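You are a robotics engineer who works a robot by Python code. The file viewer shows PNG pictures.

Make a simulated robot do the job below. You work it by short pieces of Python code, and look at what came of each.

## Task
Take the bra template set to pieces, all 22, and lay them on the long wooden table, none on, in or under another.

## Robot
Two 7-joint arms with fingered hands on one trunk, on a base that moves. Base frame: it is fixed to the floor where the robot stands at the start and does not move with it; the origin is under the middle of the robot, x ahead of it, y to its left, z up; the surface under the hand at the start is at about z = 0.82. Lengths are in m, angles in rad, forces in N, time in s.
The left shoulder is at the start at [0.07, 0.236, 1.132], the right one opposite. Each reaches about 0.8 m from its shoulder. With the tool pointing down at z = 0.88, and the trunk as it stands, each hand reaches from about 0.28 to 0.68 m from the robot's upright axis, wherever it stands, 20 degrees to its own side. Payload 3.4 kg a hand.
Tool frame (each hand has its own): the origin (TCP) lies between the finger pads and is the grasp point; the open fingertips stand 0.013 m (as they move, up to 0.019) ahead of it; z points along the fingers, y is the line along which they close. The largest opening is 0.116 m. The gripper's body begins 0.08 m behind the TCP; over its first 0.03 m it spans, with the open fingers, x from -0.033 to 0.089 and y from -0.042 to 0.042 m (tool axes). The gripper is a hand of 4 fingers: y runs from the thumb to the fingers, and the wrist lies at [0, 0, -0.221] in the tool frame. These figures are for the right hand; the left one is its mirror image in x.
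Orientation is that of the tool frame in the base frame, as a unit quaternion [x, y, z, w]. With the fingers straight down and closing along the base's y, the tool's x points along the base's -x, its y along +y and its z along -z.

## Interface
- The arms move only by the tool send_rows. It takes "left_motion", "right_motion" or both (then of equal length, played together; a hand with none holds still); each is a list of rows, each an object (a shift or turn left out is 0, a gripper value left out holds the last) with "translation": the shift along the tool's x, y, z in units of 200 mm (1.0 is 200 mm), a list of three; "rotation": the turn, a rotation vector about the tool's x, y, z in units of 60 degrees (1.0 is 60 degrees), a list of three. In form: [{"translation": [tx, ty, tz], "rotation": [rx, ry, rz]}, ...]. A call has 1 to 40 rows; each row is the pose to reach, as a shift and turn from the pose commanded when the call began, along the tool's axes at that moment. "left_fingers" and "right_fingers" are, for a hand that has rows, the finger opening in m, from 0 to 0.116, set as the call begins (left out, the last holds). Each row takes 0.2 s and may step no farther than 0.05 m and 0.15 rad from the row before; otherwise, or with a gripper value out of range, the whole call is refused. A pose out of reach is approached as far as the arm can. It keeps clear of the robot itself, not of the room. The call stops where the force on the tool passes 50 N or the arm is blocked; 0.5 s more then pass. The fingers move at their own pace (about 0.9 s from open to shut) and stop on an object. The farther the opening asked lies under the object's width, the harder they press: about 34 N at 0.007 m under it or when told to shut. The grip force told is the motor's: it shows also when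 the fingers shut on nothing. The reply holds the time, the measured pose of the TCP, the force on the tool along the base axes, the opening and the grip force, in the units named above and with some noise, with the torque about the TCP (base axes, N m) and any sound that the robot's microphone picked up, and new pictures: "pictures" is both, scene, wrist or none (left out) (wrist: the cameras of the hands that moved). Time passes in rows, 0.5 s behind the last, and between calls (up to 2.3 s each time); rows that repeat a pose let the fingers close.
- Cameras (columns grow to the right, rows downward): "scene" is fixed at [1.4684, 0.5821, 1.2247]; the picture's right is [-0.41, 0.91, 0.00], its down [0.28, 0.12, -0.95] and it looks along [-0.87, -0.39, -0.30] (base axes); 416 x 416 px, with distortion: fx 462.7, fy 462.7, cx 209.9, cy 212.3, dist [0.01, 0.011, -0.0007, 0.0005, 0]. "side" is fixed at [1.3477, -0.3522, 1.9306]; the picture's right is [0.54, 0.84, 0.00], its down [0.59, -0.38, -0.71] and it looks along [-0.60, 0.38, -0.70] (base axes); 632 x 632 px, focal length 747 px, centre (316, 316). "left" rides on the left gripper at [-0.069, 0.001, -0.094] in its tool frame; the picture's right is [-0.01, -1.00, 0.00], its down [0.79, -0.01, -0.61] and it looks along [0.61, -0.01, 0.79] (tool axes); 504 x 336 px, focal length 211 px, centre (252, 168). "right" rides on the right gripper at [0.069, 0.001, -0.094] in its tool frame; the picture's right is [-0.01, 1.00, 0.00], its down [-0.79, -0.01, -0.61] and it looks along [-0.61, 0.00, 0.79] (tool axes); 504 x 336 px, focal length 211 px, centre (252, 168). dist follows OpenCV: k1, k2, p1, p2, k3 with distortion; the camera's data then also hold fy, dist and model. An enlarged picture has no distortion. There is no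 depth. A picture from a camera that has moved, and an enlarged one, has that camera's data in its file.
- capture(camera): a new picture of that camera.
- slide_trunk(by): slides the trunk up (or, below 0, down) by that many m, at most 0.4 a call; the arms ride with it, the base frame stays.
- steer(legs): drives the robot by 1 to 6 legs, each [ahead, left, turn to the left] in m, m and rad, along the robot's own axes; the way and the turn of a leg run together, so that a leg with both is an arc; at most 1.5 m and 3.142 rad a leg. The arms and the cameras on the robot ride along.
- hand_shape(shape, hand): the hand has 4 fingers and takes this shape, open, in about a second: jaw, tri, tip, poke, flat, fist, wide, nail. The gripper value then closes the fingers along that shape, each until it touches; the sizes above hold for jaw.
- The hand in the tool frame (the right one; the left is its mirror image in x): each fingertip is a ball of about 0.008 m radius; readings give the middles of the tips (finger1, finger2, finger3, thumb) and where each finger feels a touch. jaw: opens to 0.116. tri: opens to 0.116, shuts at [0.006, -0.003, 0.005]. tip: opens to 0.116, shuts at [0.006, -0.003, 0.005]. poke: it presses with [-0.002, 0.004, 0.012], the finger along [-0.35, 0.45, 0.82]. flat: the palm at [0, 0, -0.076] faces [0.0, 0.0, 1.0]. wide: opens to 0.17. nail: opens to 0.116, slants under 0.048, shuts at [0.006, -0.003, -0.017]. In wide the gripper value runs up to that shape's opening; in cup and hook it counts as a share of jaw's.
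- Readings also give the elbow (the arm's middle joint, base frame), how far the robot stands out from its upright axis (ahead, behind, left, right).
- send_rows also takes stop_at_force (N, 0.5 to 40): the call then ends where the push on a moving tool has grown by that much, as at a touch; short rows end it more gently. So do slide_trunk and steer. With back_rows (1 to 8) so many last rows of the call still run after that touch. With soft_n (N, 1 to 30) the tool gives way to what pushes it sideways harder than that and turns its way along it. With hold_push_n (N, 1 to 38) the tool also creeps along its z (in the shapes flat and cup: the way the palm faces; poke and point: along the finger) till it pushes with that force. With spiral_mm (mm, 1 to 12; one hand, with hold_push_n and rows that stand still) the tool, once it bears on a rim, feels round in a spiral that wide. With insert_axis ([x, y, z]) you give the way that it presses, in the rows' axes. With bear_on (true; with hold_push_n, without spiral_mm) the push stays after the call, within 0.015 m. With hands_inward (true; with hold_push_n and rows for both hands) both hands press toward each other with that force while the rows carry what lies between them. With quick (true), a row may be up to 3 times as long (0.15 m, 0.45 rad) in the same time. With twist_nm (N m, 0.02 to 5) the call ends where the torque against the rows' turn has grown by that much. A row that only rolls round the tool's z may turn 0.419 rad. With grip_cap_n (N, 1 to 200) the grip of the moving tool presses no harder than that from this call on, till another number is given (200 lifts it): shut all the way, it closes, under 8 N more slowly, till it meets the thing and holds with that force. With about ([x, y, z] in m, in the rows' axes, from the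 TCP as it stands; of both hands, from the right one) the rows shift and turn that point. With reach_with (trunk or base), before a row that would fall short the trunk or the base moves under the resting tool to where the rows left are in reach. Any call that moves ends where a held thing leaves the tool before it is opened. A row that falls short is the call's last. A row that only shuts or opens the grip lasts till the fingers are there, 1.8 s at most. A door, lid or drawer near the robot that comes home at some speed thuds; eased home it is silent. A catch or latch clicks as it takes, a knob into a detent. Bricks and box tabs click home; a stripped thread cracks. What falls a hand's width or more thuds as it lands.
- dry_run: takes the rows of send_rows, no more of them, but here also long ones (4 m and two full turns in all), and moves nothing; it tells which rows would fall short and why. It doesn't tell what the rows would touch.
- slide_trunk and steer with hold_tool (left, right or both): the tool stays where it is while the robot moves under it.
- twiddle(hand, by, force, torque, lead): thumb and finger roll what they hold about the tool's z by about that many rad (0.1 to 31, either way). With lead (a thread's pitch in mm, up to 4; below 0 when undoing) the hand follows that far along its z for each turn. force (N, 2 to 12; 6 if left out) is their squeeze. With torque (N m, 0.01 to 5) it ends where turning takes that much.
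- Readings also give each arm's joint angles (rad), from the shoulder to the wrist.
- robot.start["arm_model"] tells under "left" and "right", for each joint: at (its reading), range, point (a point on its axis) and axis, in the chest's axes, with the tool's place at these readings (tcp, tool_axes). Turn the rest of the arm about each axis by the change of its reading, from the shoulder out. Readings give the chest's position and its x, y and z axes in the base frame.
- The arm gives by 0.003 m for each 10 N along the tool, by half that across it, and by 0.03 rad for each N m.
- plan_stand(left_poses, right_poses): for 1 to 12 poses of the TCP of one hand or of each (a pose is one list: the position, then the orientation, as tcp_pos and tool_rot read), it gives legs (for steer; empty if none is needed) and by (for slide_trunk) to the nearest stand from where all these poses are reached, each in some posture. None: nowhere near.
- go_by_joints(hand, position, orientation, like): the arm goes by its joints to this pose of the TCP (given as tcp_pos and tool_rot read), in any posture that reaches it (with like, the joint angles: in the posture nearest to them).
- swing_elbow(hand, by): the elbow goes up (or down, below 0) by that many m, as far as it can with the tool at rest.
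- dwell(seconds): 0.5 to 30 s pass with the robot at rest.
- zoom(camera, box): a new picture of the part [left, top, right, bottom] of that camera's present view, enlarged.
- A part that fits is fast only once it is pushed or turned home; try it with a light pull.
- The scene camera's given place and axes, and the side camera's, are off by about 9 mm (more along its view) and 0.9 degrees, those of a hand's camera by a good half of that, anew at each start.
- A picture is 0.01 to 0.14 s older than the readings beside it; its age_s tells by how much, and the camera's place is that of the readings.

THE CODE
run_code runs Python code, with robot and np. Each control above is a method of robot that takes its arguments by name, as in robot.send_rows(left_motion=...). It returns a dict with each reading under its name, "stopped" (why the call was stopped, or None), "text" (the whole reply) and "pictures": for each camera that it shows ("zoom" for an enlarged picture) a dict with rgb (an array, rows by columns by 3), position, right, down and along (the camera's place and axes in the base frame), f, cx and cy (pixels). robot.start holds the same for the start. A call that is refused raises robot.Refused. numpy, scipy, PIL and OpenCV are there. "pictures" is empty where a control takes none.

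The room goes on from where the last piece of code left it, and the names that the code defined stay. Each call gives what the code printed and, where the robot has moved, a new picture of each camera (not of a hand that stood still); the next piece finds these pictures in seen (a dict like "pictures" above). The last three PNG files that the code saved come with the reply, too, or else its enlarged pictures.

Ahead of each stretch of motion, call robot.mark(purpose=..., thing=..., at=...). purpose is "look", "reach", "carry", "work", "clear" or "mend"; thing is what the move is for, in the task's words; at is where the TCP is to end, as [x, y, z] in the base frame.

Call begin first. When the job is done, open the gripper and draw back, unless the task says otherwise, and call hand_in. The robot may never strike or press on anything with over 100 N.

Request:
begin()

```text
The code runs in /workdir/runs/start0.
time: 0.0
left_tcp_pos: [0.3321, 0.489, 1.0779]
left_tool_rot: [0.0, 1.0, -0.001, 0.0]
left_ft_force: [-0.2, -0.3, -0.1]
left_ft_torque: [-0.01, 0.0, 0.0]
left_width: 0.1157
left_grasp_force: 0.1
left_shape: jaw
left_fingertips: [[-0.0191, 0.0672, 0.0045], [0.0191, 0.0662, 0.0045], [0.0195, -0.0658, 0.0057], [-0.0194, -0.0654, 0.0046]]
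left_joint angles: [0.44, 2.227, -0.368, 1.826, -0.967, 1.566, -1.583]
left_elbow: [0.0275, 0.4571, 1.2876]
right_tcp_pos: [0.5302, 0.0188, 1.1537]
right_tool_rot: [0.0, 1.0, -0.001, 0.0]
right_ft_force: [-0.2, 1.4, -0.3]
right_ft_torque: [-0.01, -0.03, -0.02]
right_width: 0.1158
right_grasp_force: 0.0
right_shape: jaw
right_fingertips: [[0.0193, 0.0658, 0.005], [-0.0189, 0.0656, 0.0052], [-0.0191, -0.0663, 0.0055], [0.0195, -0.0663, 0.0042]]
right_joint angles: [2.124, -0.25, -1.838, 0.405, -0.983, 1.906, 2.253]
right_elbow: [0.2934, -0.1418, 1.2604]
trunk travel left (down, up): [-0.638, 0.302]
robot x, y, heading: [-0.0025, -0.0011, 0.0]
stands out: [0.579, 0.263, 0.565, 0.298]
chest position: [0.0022, 0.001, 1.1317]
chest axes: [[1.0, 0.0, -0.0022], [0.0, 1.0, -0.0019], [0.0022, 0.0019, 1.0]]
at 0 s; pictures: scene, right, left, side
```

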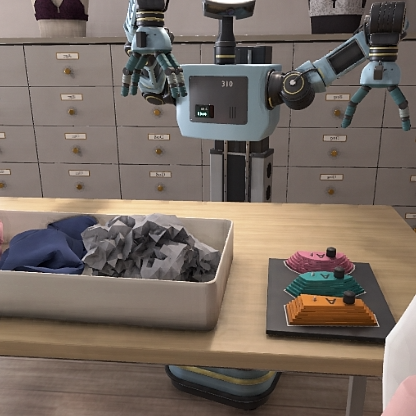

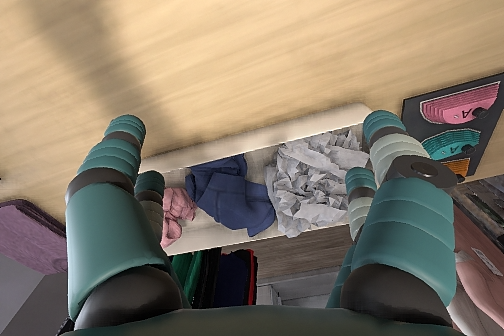

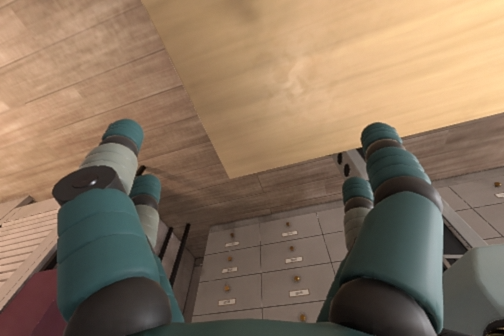

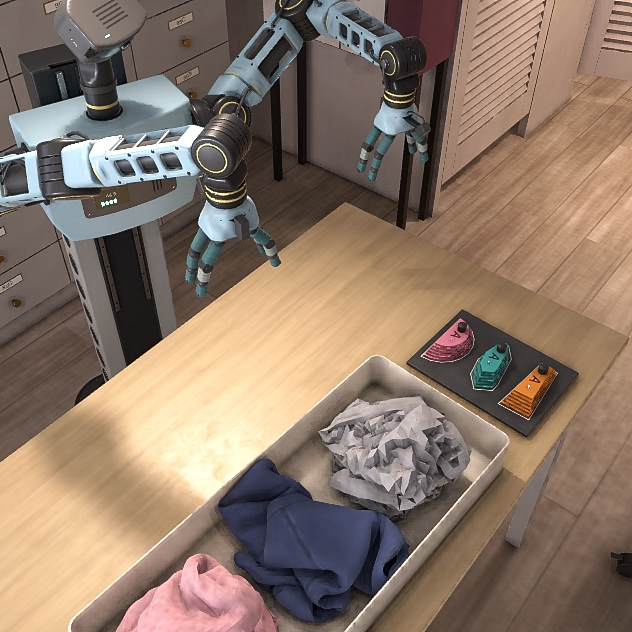

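```python
from PIL import Image
import cv2
print(robot.start.keys())
print({k:(v if k!='rgb' else v.shape) for k,v in robot.start['pictures']['side'].items()})
r=robot.zoom(camera='side',box=[400,290,590,450])
print(r['text'])
Image.fromarray(r['pictures']['zoom']['rgb']).save('z1.png')
z1=r['pictures']['zoom']
r=robot.zoom(camera='scene',box=[255,225,405,355])
z2=r['pictures']['zoom']
Image.fromarray(r['pictures']['zoom']['rgb']).save('z2.png')
print({k:(v if k!='rgb' else v.shape) for k,v in z2.items()})
print(robot.start['arm_model'])
```

```text
dict_keys(['stopped', 'text', 'time', 'left_tcp_pos', 'left_tool_rot', 'left_ft_force', 'left_ft_torque', 'left_width', 'left_grasp_force', 'left_shape', 'left_fingertips', 'left_joint angles', 'left_elbow', 'right_tcp_pos', 'right_tool_rot', 'right_ft_force', 'right_ft_torque', 'right_width', 'right_grasp_force', 'right_shape', 'right_fingertips', 'right_joint angles', 'right_elbow', 'trunk travel left (down, up)', 'robot x, y, heading', 'stands out', 'chest position', 'chest axes', 'pictures', 'arm_model'])
{'position': array([ 1.3477, -0.3522,  1.9306]), 'right': array([0.5384, 0.8427, 0.    ]), 'down': array([ 0.5935, -0.3792, -0.7099]), 'along': array([-0.5982,  0.3822, -0.7043]), 'f': 747.1, 'cx': 316.0, 'cy': 316.0, 'age_s': 0.125, 'rgb': (632, 632, 3)}
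3.33 times; it has an f, cx and cy of its own
{'position': array([1.4684, 0.5821, 1.2247]), 'right': array([-0.4099,  0.9121,  0.    ]), 'down': array([ 0.2757,  0.1239, -0.9532]), 'along': array([-0.8695, -0.3907, -0.3022]), 'f': 1286.9, 'cx': -125.4, 'cy': -8.0, 'age_s': 0.126, 'rgb': (416, 416, 3)}
{'left': {'at': [0.44017, 2.22704, -0.36774, 1.82614, -0.96621, 1.56539, -1.58284], 'range': [[-1.15192, 2.96706], [-0.40143, 2.56563], [-2.56563, 2.56563], [0.03491, 2.51327], [-2.86234, 2.86234], [-2.00713, 2.00713], [-3.00197, 3.00197]], 'point': [[0.0675, 0.167, 0.0006], [0.0675, 0.2339, 0.0007], [0.0461, 0.2989, 0.0461], [0.0238, 0.4566, 0.156], [0.1206, 0.4813, 0.1722], [0.327, 0.4839, 0.1718], [0.3272, 0.484, 0.1168]], 'axis': [[0.0, -1.0, -0.0019], [0.9038, -0.0008, 0.428], [0.2612, -0.7912, -0.5529], [-0.0085, 0.5709, -0.821], [-0.9999, -0.0122, 0.0019], [-0.0122, 0.9999, 0.0031], [-0.0035, -0.0031, 1.0]], 'slides': [False, False, False, False, False, False, False], 'tcp': [0.3278, 0.4846, -0.0496], 'tool_axes': [[-1.0, -0.0001, -0.0035], [-0.0001, 1.0, 0.0031], [0.0035, 0.0031, -1.0]]}, 'right': {'at': [2.12476, -0.25045, -1.83836, 0.40457, -0.98332, 1.90642, 2.25374], 'range': [[-1.15192, 2.96706], [-0.40143, 2.56563], [-2.56563, 2.56563], [0.03491, 2.51327], [-2.86234, 2.86234], [-2.00713, 2.00713], [-3.00197, 3.00197]], 'point': [[0.0675, -0.1713, -0.0001], [0.0675, -0.2382, -0.0002], [0.135, -0.218, 0.0418], [0.2907, -0.1439, 0.1298], [0.3727, -0.108, 0.1772], [0.5237, 0.0148, 0.2459], [0.5238, 0.0149, 0.1909]], 'axis': [[0.0, -1.0, -0.0019], [0.528, 0.0016, -0.8493], [0.8228, 0.2469, 0.512], [-0.5648, 0.2546, 0.7849], [0.7314, 0.5949, 0.3333], [-0.6311, 0.7757, 0.0003], [0.0031, 0.0029, -1.0]], 'slides': [False, False, False, False, False, False, False], 'tcp':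 [0.5244, 0.0154, 0.0245], 'tool_axes': [[-1.0, 0.0, -0.0031], [0.0, 1.0, 0.0029], [0.0031, 0.0029, -1.0]]}}
at 0 s; pictures: z1.png, z2.png
```

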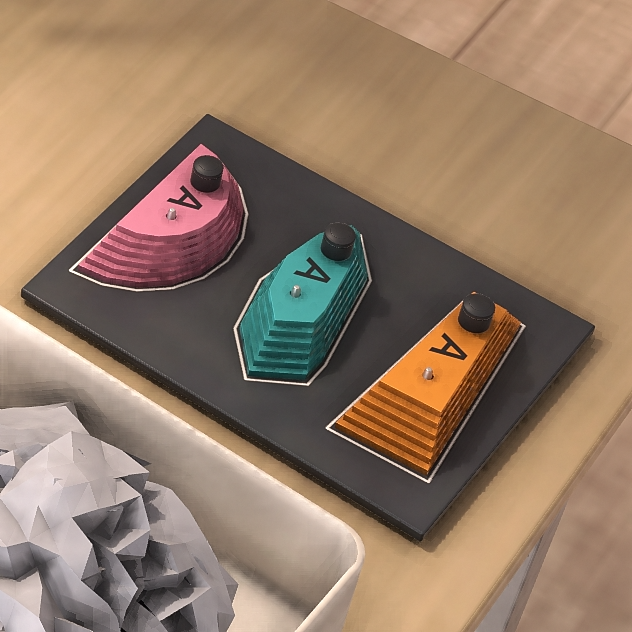

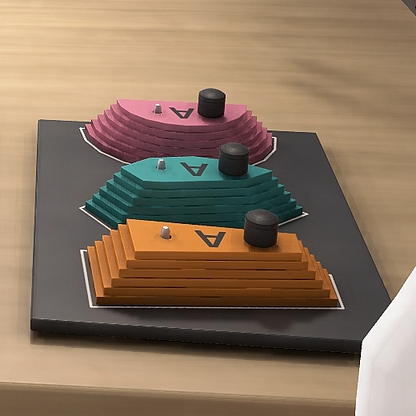

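```python
def zz(cam,box,name,up=2):
    r=robot.zoom(camera=cam,box=box)
    p=r['pictures']['zoom']
    im=Image.fromarray(p['rgb'])
    if up!=1: im=im.resize((im.width*up,im.height*up),Image.LANCZOS)
    im.save(name)
    return p
za=zz('scene',[275,270,385,340],'a.png')
zb=zz('scene',[275,240,365,310],'b.png')
zc=zz('side',[415,305,495,385],'c.png')
for z in (za,zb,zc): print(z['rgb'].shape,z['f'],z['cx'],z['cy'])
```

```text
(416, 416, 3) 1756.2 -247.1 -143.5
(416, 416, 3) 2144.8 -301.7 -82.7
(632, 632, 3) 5902.0 -782.1 86.9
at 0 s; pictures: a.png, b.png, c.png
```

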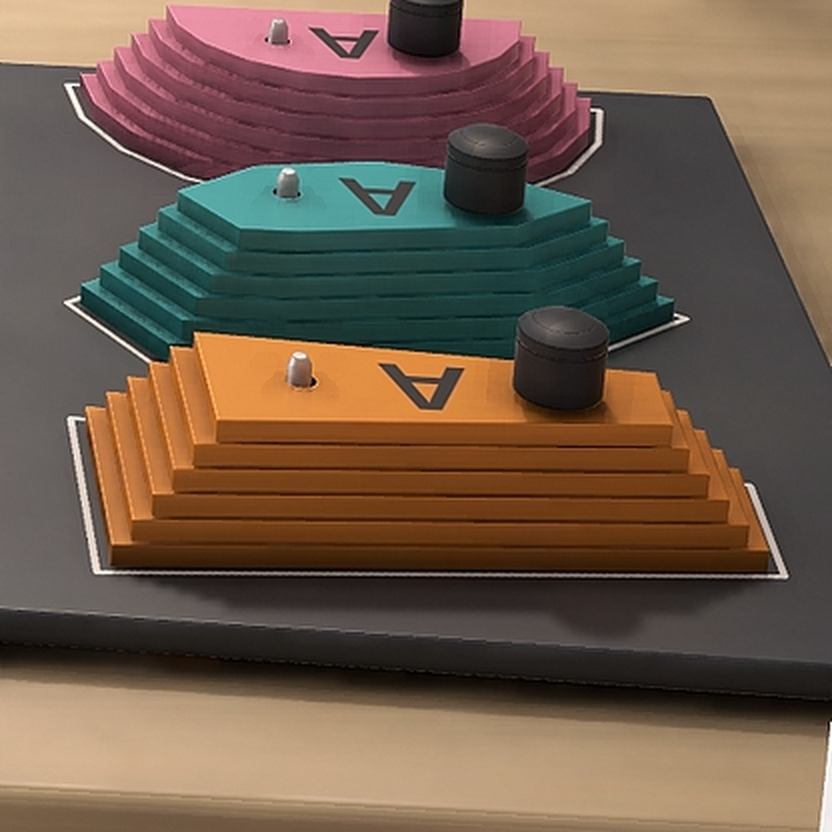

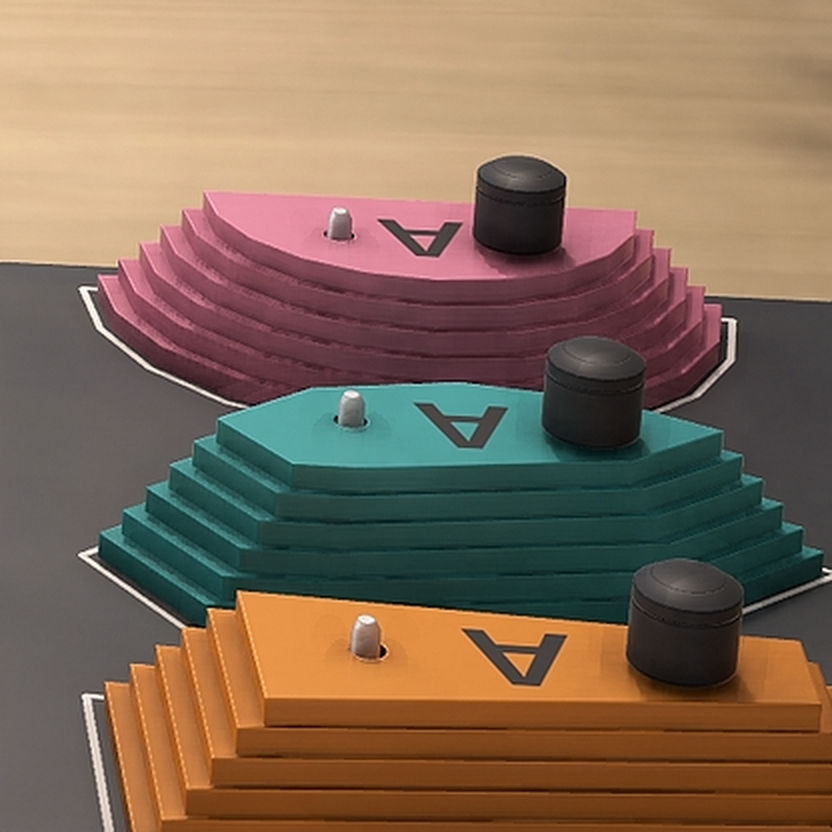

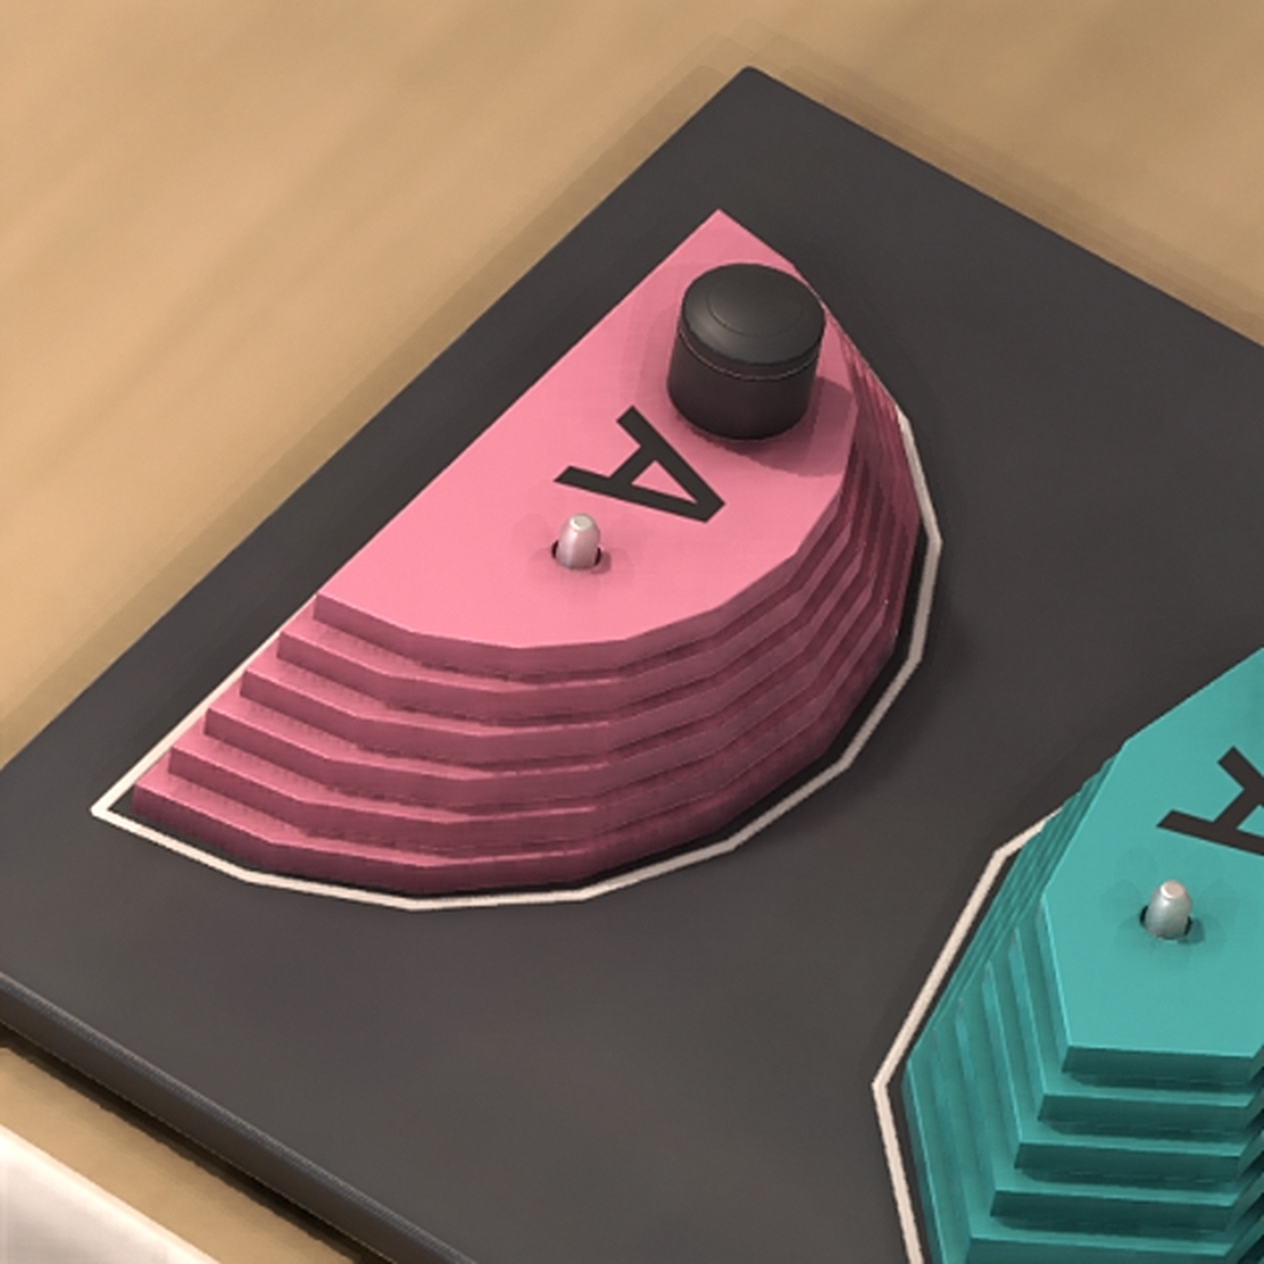

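```python
from scipy.spatial.transform import Rotation as Rot
np.set_printoptions(precision=4,suppress=True)
def ray(p,u,v):
    d=np.array(p['along'])+np.array(p['right'])*(u-p['cx'])/p['f']+np.array(p['down'])*(v-p['cy'])/p['f']
    return np.array(p['position']),d/np.linalg.norm(d)
def onz(p,u,v,z):
    o,d=ray(p,u,v); return o+d*(z-o[2])/d[2]
def proj(p,X):
    X=np.atleast_2d(X)-np.array(p['position'])
    zc=X@np.array(p['along'])
    return np.c_[p['cx']+p['f']*(X@np.array(p['right']))/zc,p['cy']+p['f']*(X@np.array(p['down']))/zc]
def tri(*obs):
    A=np.zeros((3,3));b=np.zeros(3);rs=[]
    for p,u,v in obs:
        o,d=ray(p,u,v);M=np.eye(3)-np.outer(d,d);A+=M;b+=M@o;rs.append((o,M))
    X=np.linalg.solve(A,b)
    return X,[round(float(np.linalg.norm(M@(X-o))),4) for o,M in rs]
S0=robot.start['pictures']
side=S0['side']
for n,uv in dict(nearleft=(345,203),farleft=(627,340),nearedge=(0,461),faredge=(427,630),binNL=(375,357),).items():
    print(n,onz(side,*uv,0.82))
print('pins')
print(tri((z1,171,209),(z2,158,104)))
print(tri((z1,296,286),(z2,162,158)))
print(tri((z1,428,369),(z2,165,226)))
print('knobs')
print(tri((z1,208,166),(z2,212,93)))
print(tri((z1,339,234),(z2,234,147)))
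print(tri((z1,477,305),(z2,262,214)))
print('board')
print(tri((z1,21,291),(z2,38,120)))
print(tri((z1,207,114),(z2,325,132)))
print(tri((z1,423,533),(z2,31,319)))
print(onz(z1,595,326,0.83))
for k in ('left','right'):
    print(k,{a:(b if a!='rgb' else b.shape) for a,b in S0[k].items()})
Image.fromarray(S0['right']['rgb']).resize((1512,1008),Image.LANCZOS).save('a.png')
Image.fromarray(S0['side']['rgb']).resize((1264,1264),Image.LANCZOS).save('b.png')
Image.fromarray(S0['scene']['rgb']).resize((1248,1248),Image.LANCZOS).save('c.png')
```

```text
nearleft [0.1066 0.5265 0.82  ]
farleft [0.8054 0.7488 0.82  ]
nearedge [ 0.4103 -0.4153  0.82  ]
faredge [1.05   0.0333 0.82  ]
binNL [0.5661 0.2872 0.82  ]
pins
(array([0.6383, 0.418 , 0.8763]), [0.0078, 0.0078])
(array([0.7231, 0.4393, 0.8756]), [0.0076, 0.0076])
(array([0.8082, 0.4598, 0.8739]), [0.0071, 0.0071])
knobs
(array([0.6297, 0.4522, 0.8868]), [0.0081, 0.0081])
(array([0.712 , 0.4805, 0.8858]), [0.0081, 0.0081])
(array([0.7937, 0.5094, 0.8845]), [0.008, 0.008])
board
(array([0.6175, 0.3266, 0.84  ]), [0.0079, 0.0079])
(array([0.5597, 0.5214, 0.8399]), [0.0112, 0.0112])
(array([0.8724, 0.4032, 0.8364]), [0.0063, 0.0063])
[0.8203 0.5907 0.83  ]
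left {'position': array([0.4007, 0.4895, 1.1736]), 'right': array([ 0.0087, -1.    ,  0.0015]), 'down': array([-0.795 , -0.0061,  0.6064]), 'along': array([-0.6064, -0.0065, -0.7951]), 'f': 211.3, 'cx': 252.0, 'cy': 168.0, 'age_s': 0.132, 'rgb': (336, 504, 3)}
right {'position': array([0.4601, 0.0203, 1.2474]), 'right': array([ 0.0093,  1.    , -0.0019]), 'down': array([ 0.7959, -0.0062,  0.6054]), 'along': array([ 0.6053, -0.0071, -0.7959]), 'f': 211.3, 'cx': 252.0, 'cy': 168.0, 'age_s': 0.126, 'rgb': (336, 504, 3)}
at 0 s; pictures: a.png, b.png, c.png
```

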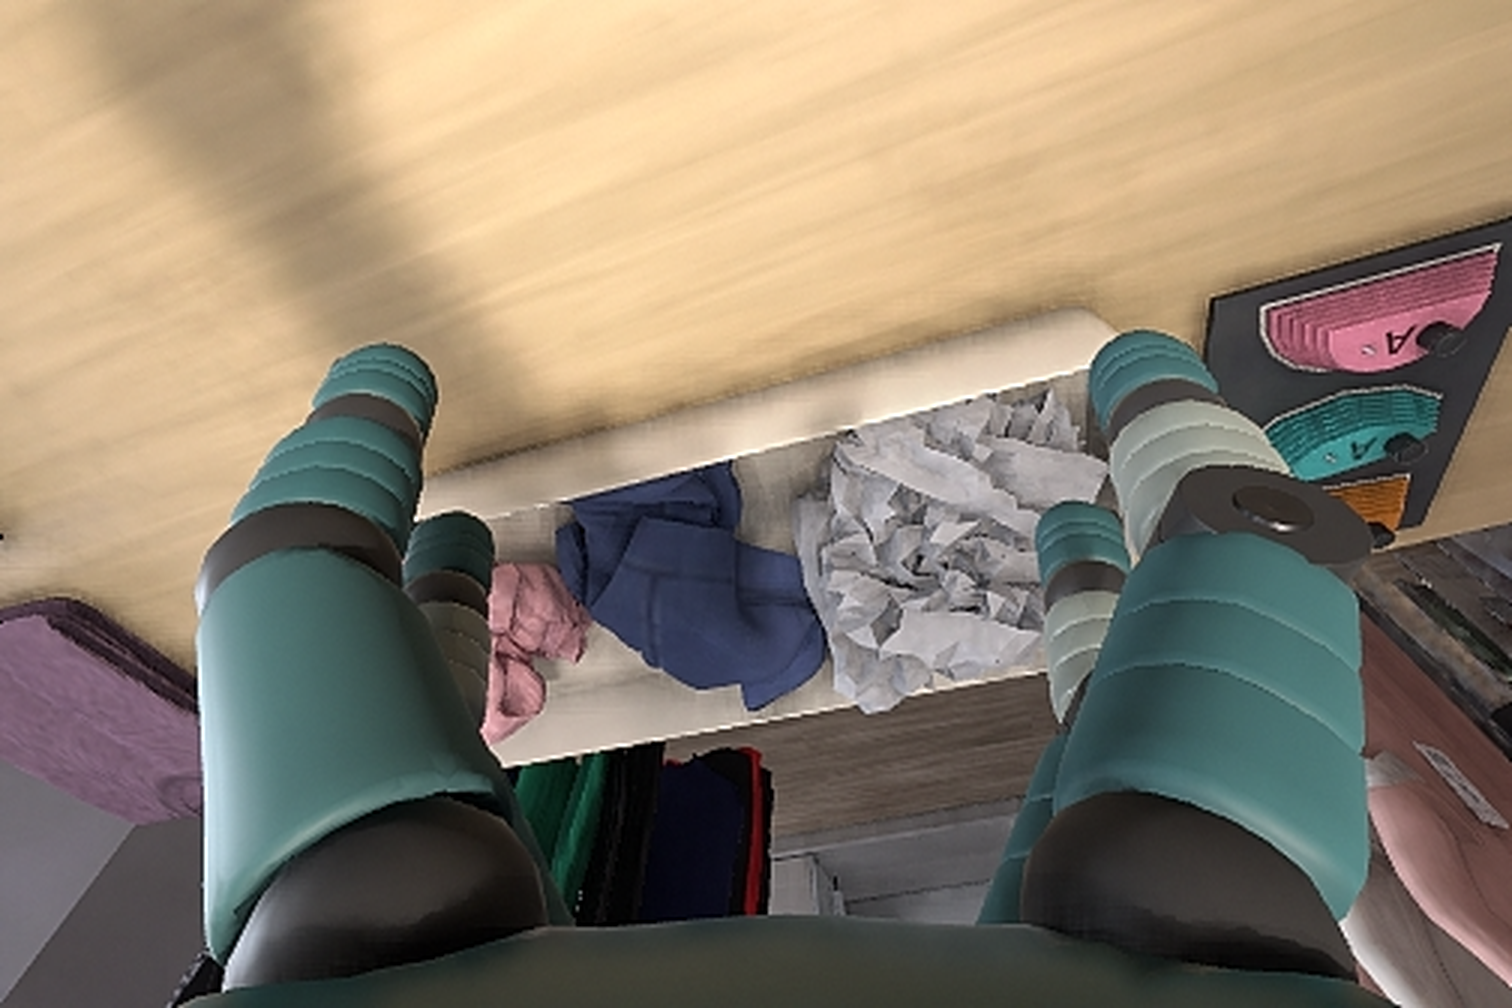

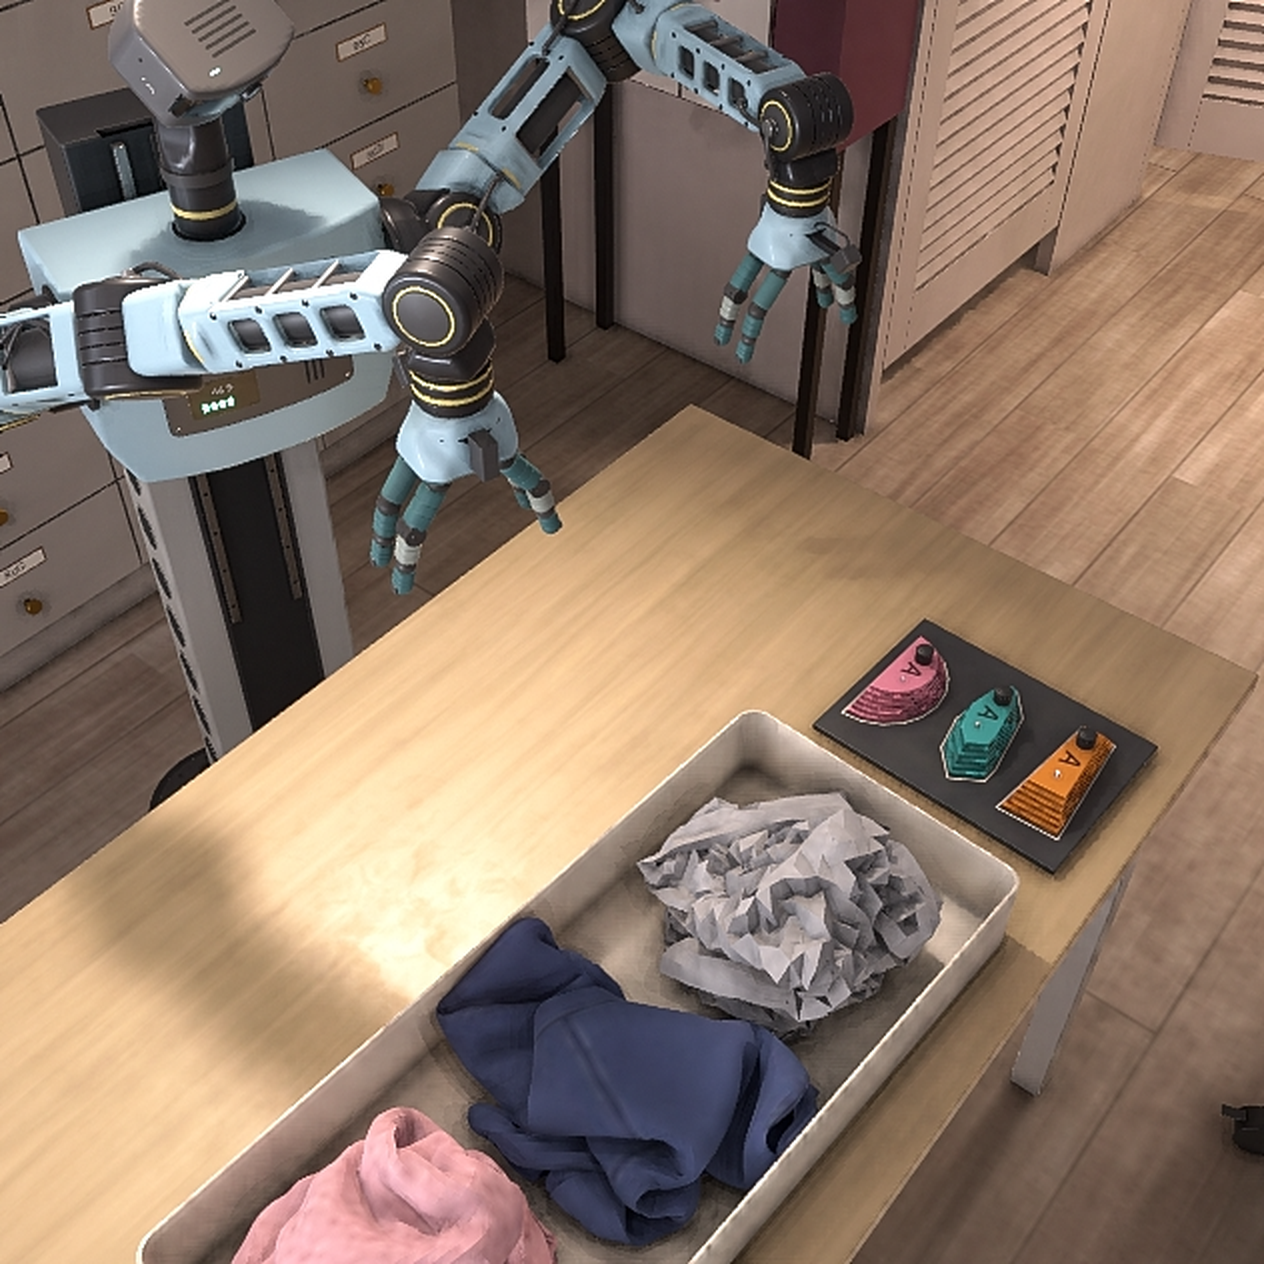

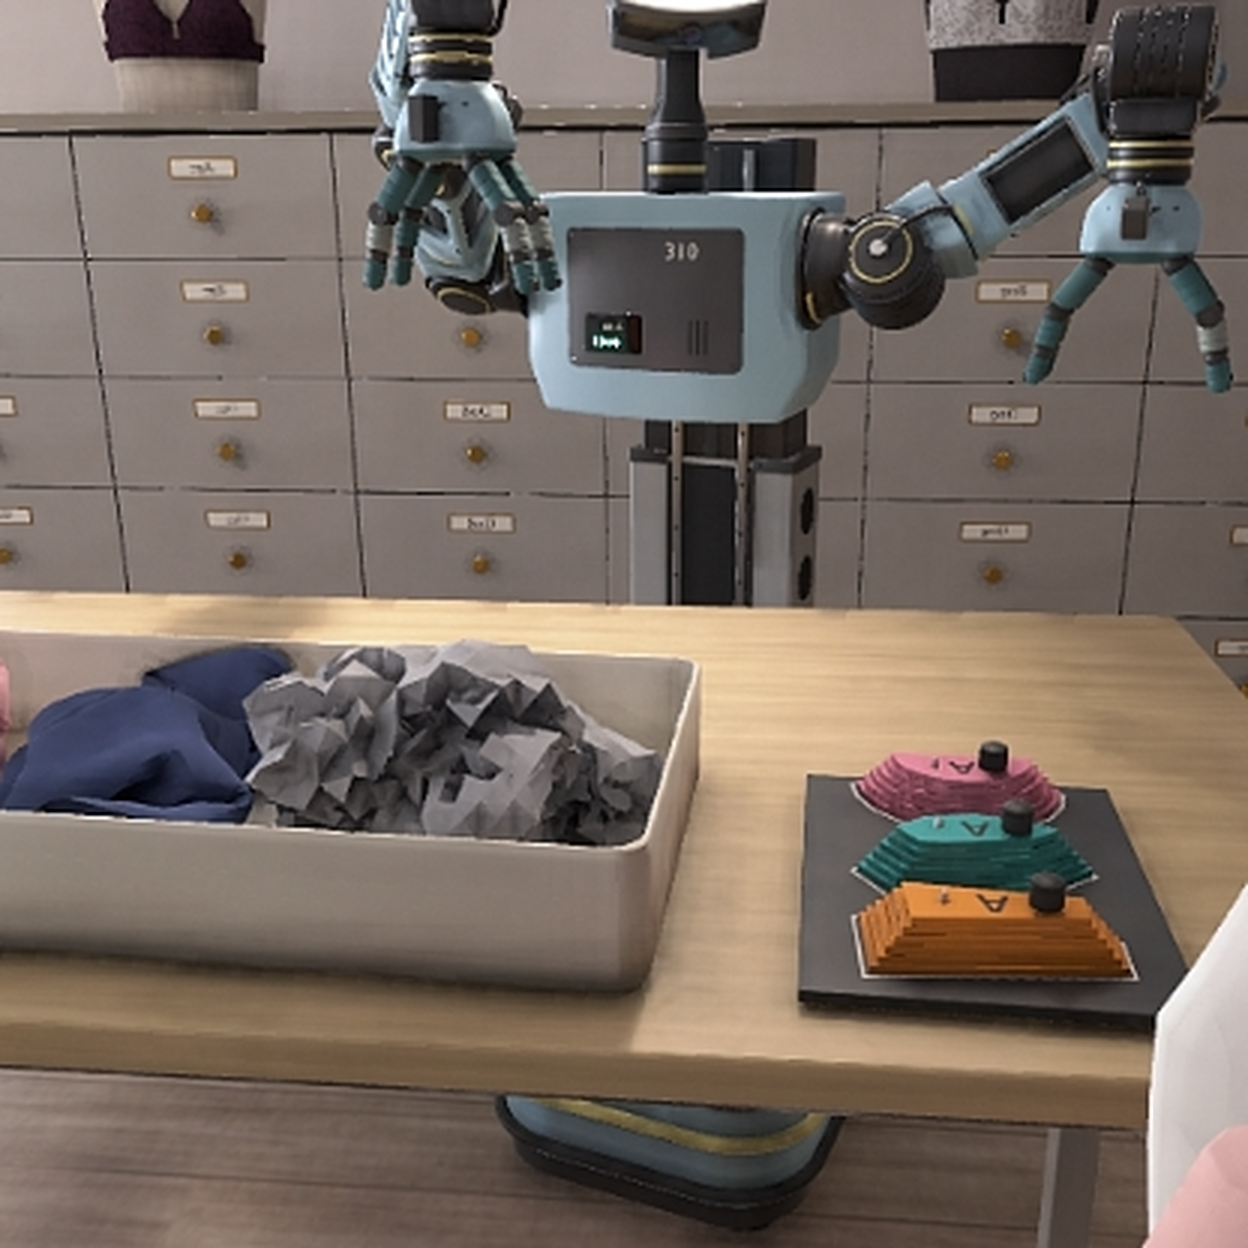

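```python
def tips_world(r,h):
    R=Rot.from_quat(r[h+'_tool_rot']);return np.array(r[h+'_tcp_pos'])+R.apply(np.array(r[h+'_fingertips']))
TL=tips_world(robot.start,'left');TR=tips_world(robot.start,'right')
def tile(ps,pts=None,name='a.png',size=632):
    ims=[]
    for i,p in enumerate(ps):
        im=p['rgb'].copy()
        s=size/im.shape[1]
        im=cv2.resize(im,None,fx=s,fy=s,interpolation=cv2.INTER_CUBIC)
        if pts is not None:
            for X in pts:
                u,v=proj(p,X)[0]; d=(X-p['position'])@p['along']
                cv2.circle(im,(int(u*s*16),int(v*s*16)),int(0.008*p['f']/d*s*16),(255,0,0),1,cv2.LINE_AA,4)
        ims.append(im)
    Image.fromarray(np.hstack(ims)).save(name)
def Z(cam,box): return robot.zoom(camera=cam,box=box)['pictures']['zoom']
c1=Z('side',[180,205,285,310]);c2=Z('side',[340,100,445,205])
c3=Z('scene',[115,45,195,125]);c4=Z('scene',[335,80,415,160])
tile([c1,c2],np.r_[TL,TR],'a.png',632);tile([c3,c4],np.r_[TL,TR],'b.png',624)
for c in (c1,c2,c3,c4): print(proj(c,np.r_[TL,TR]).round(1).tolist(),c['f'],c['cx'],c['cy'])
```

```text
[[1484.1, -283.1], [1413.3, -333.3], [1103.0, -216.7], [1171.5, -164.2], [514.3, 272.8], [585.2, 351.3], [138.8, 534.4], [71.7, 445.1]] 4496.7 818.6 668.1
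[[521.0, 348.9], [450.2, 298.7], [139.9, 415.3], [208.4, 467.8], [-448.8, 904.8], [-377.9, 983.3], [-824.3, 1166.4], [-891.4, 1077.1]] 4496.7 -144.5 1300.1
[[1511.3, 478.0], [1512.5, 466.2], [1204.6, 451.4], [1192.5, 459.8], [352.7, 288.7], [310.6, 295.2], [48.0, 286.2], [96.1, 277.7]] 2407.9 493.3 869.1
[[369.5, 295.6], [370.8, 283.7], [62.6, 268.9], [50.4, 277.4], [-790.2, 106.1], [-832.4, 112.6], [-1095.2, 103.6], [-1047.2, 95.1]] 2410.4 -649.5 687.1
at 0 s; pictures: a.png, b.png
```

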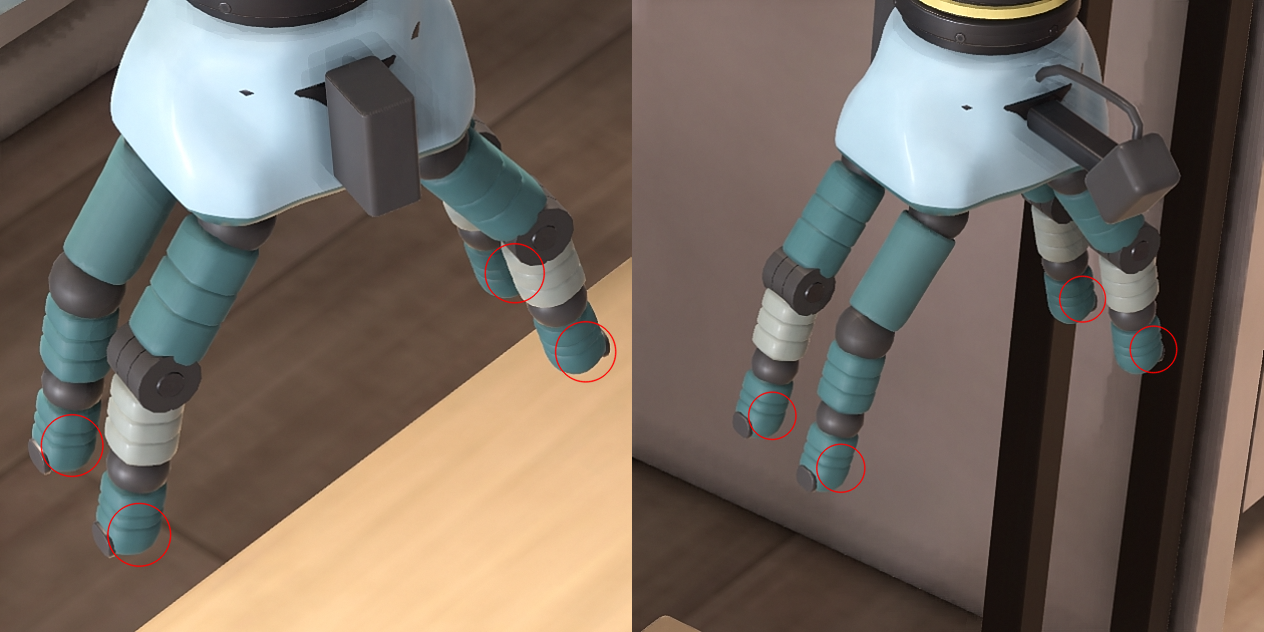

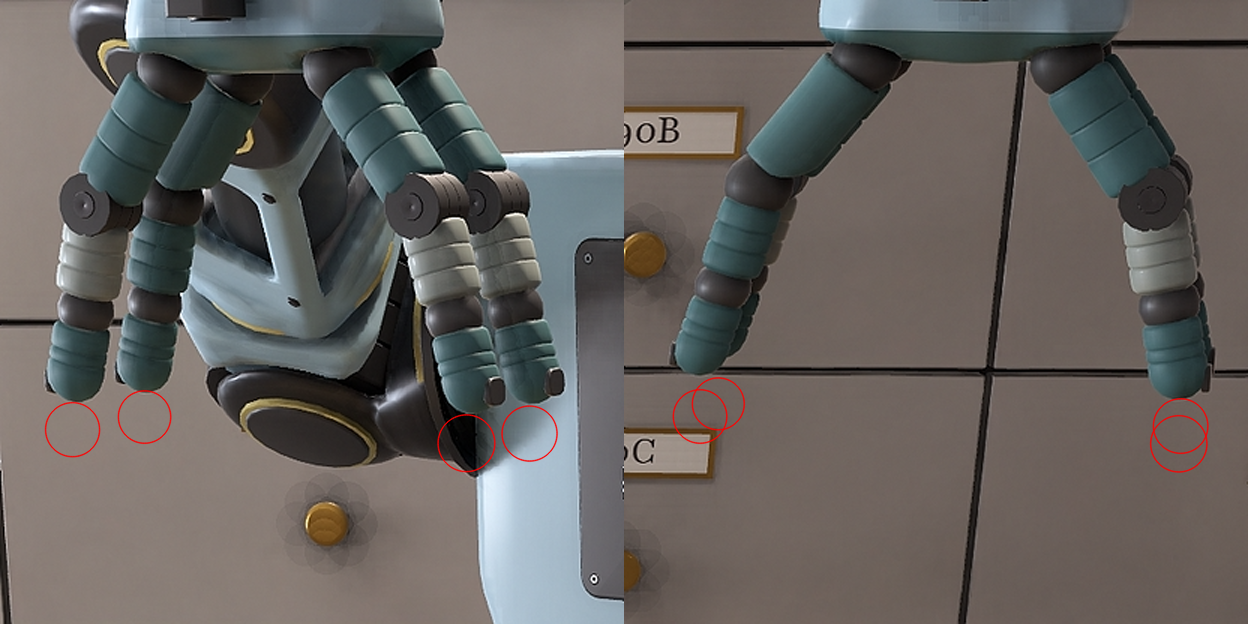

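```python
def save(p,name,up=2):
    im=Image.fromarray(p['rgb']); im.resize((int(im.width*up),int(im.height*up)),Image.LANCZOS).save(name)
w1=Z('right',[395,60,504,190]); save(w1,'a.png',2)
print(w1['rgb'].shape)
s1=Z('side',[460,335,565,440]); save(s1,'b.png',2)
s2=Z('side',[400,300,505,405]); save(s2,'c.png',2)
```

```text
(336, 504, 3)
at 0 s; pictures: a.png, b.png, c.png
```

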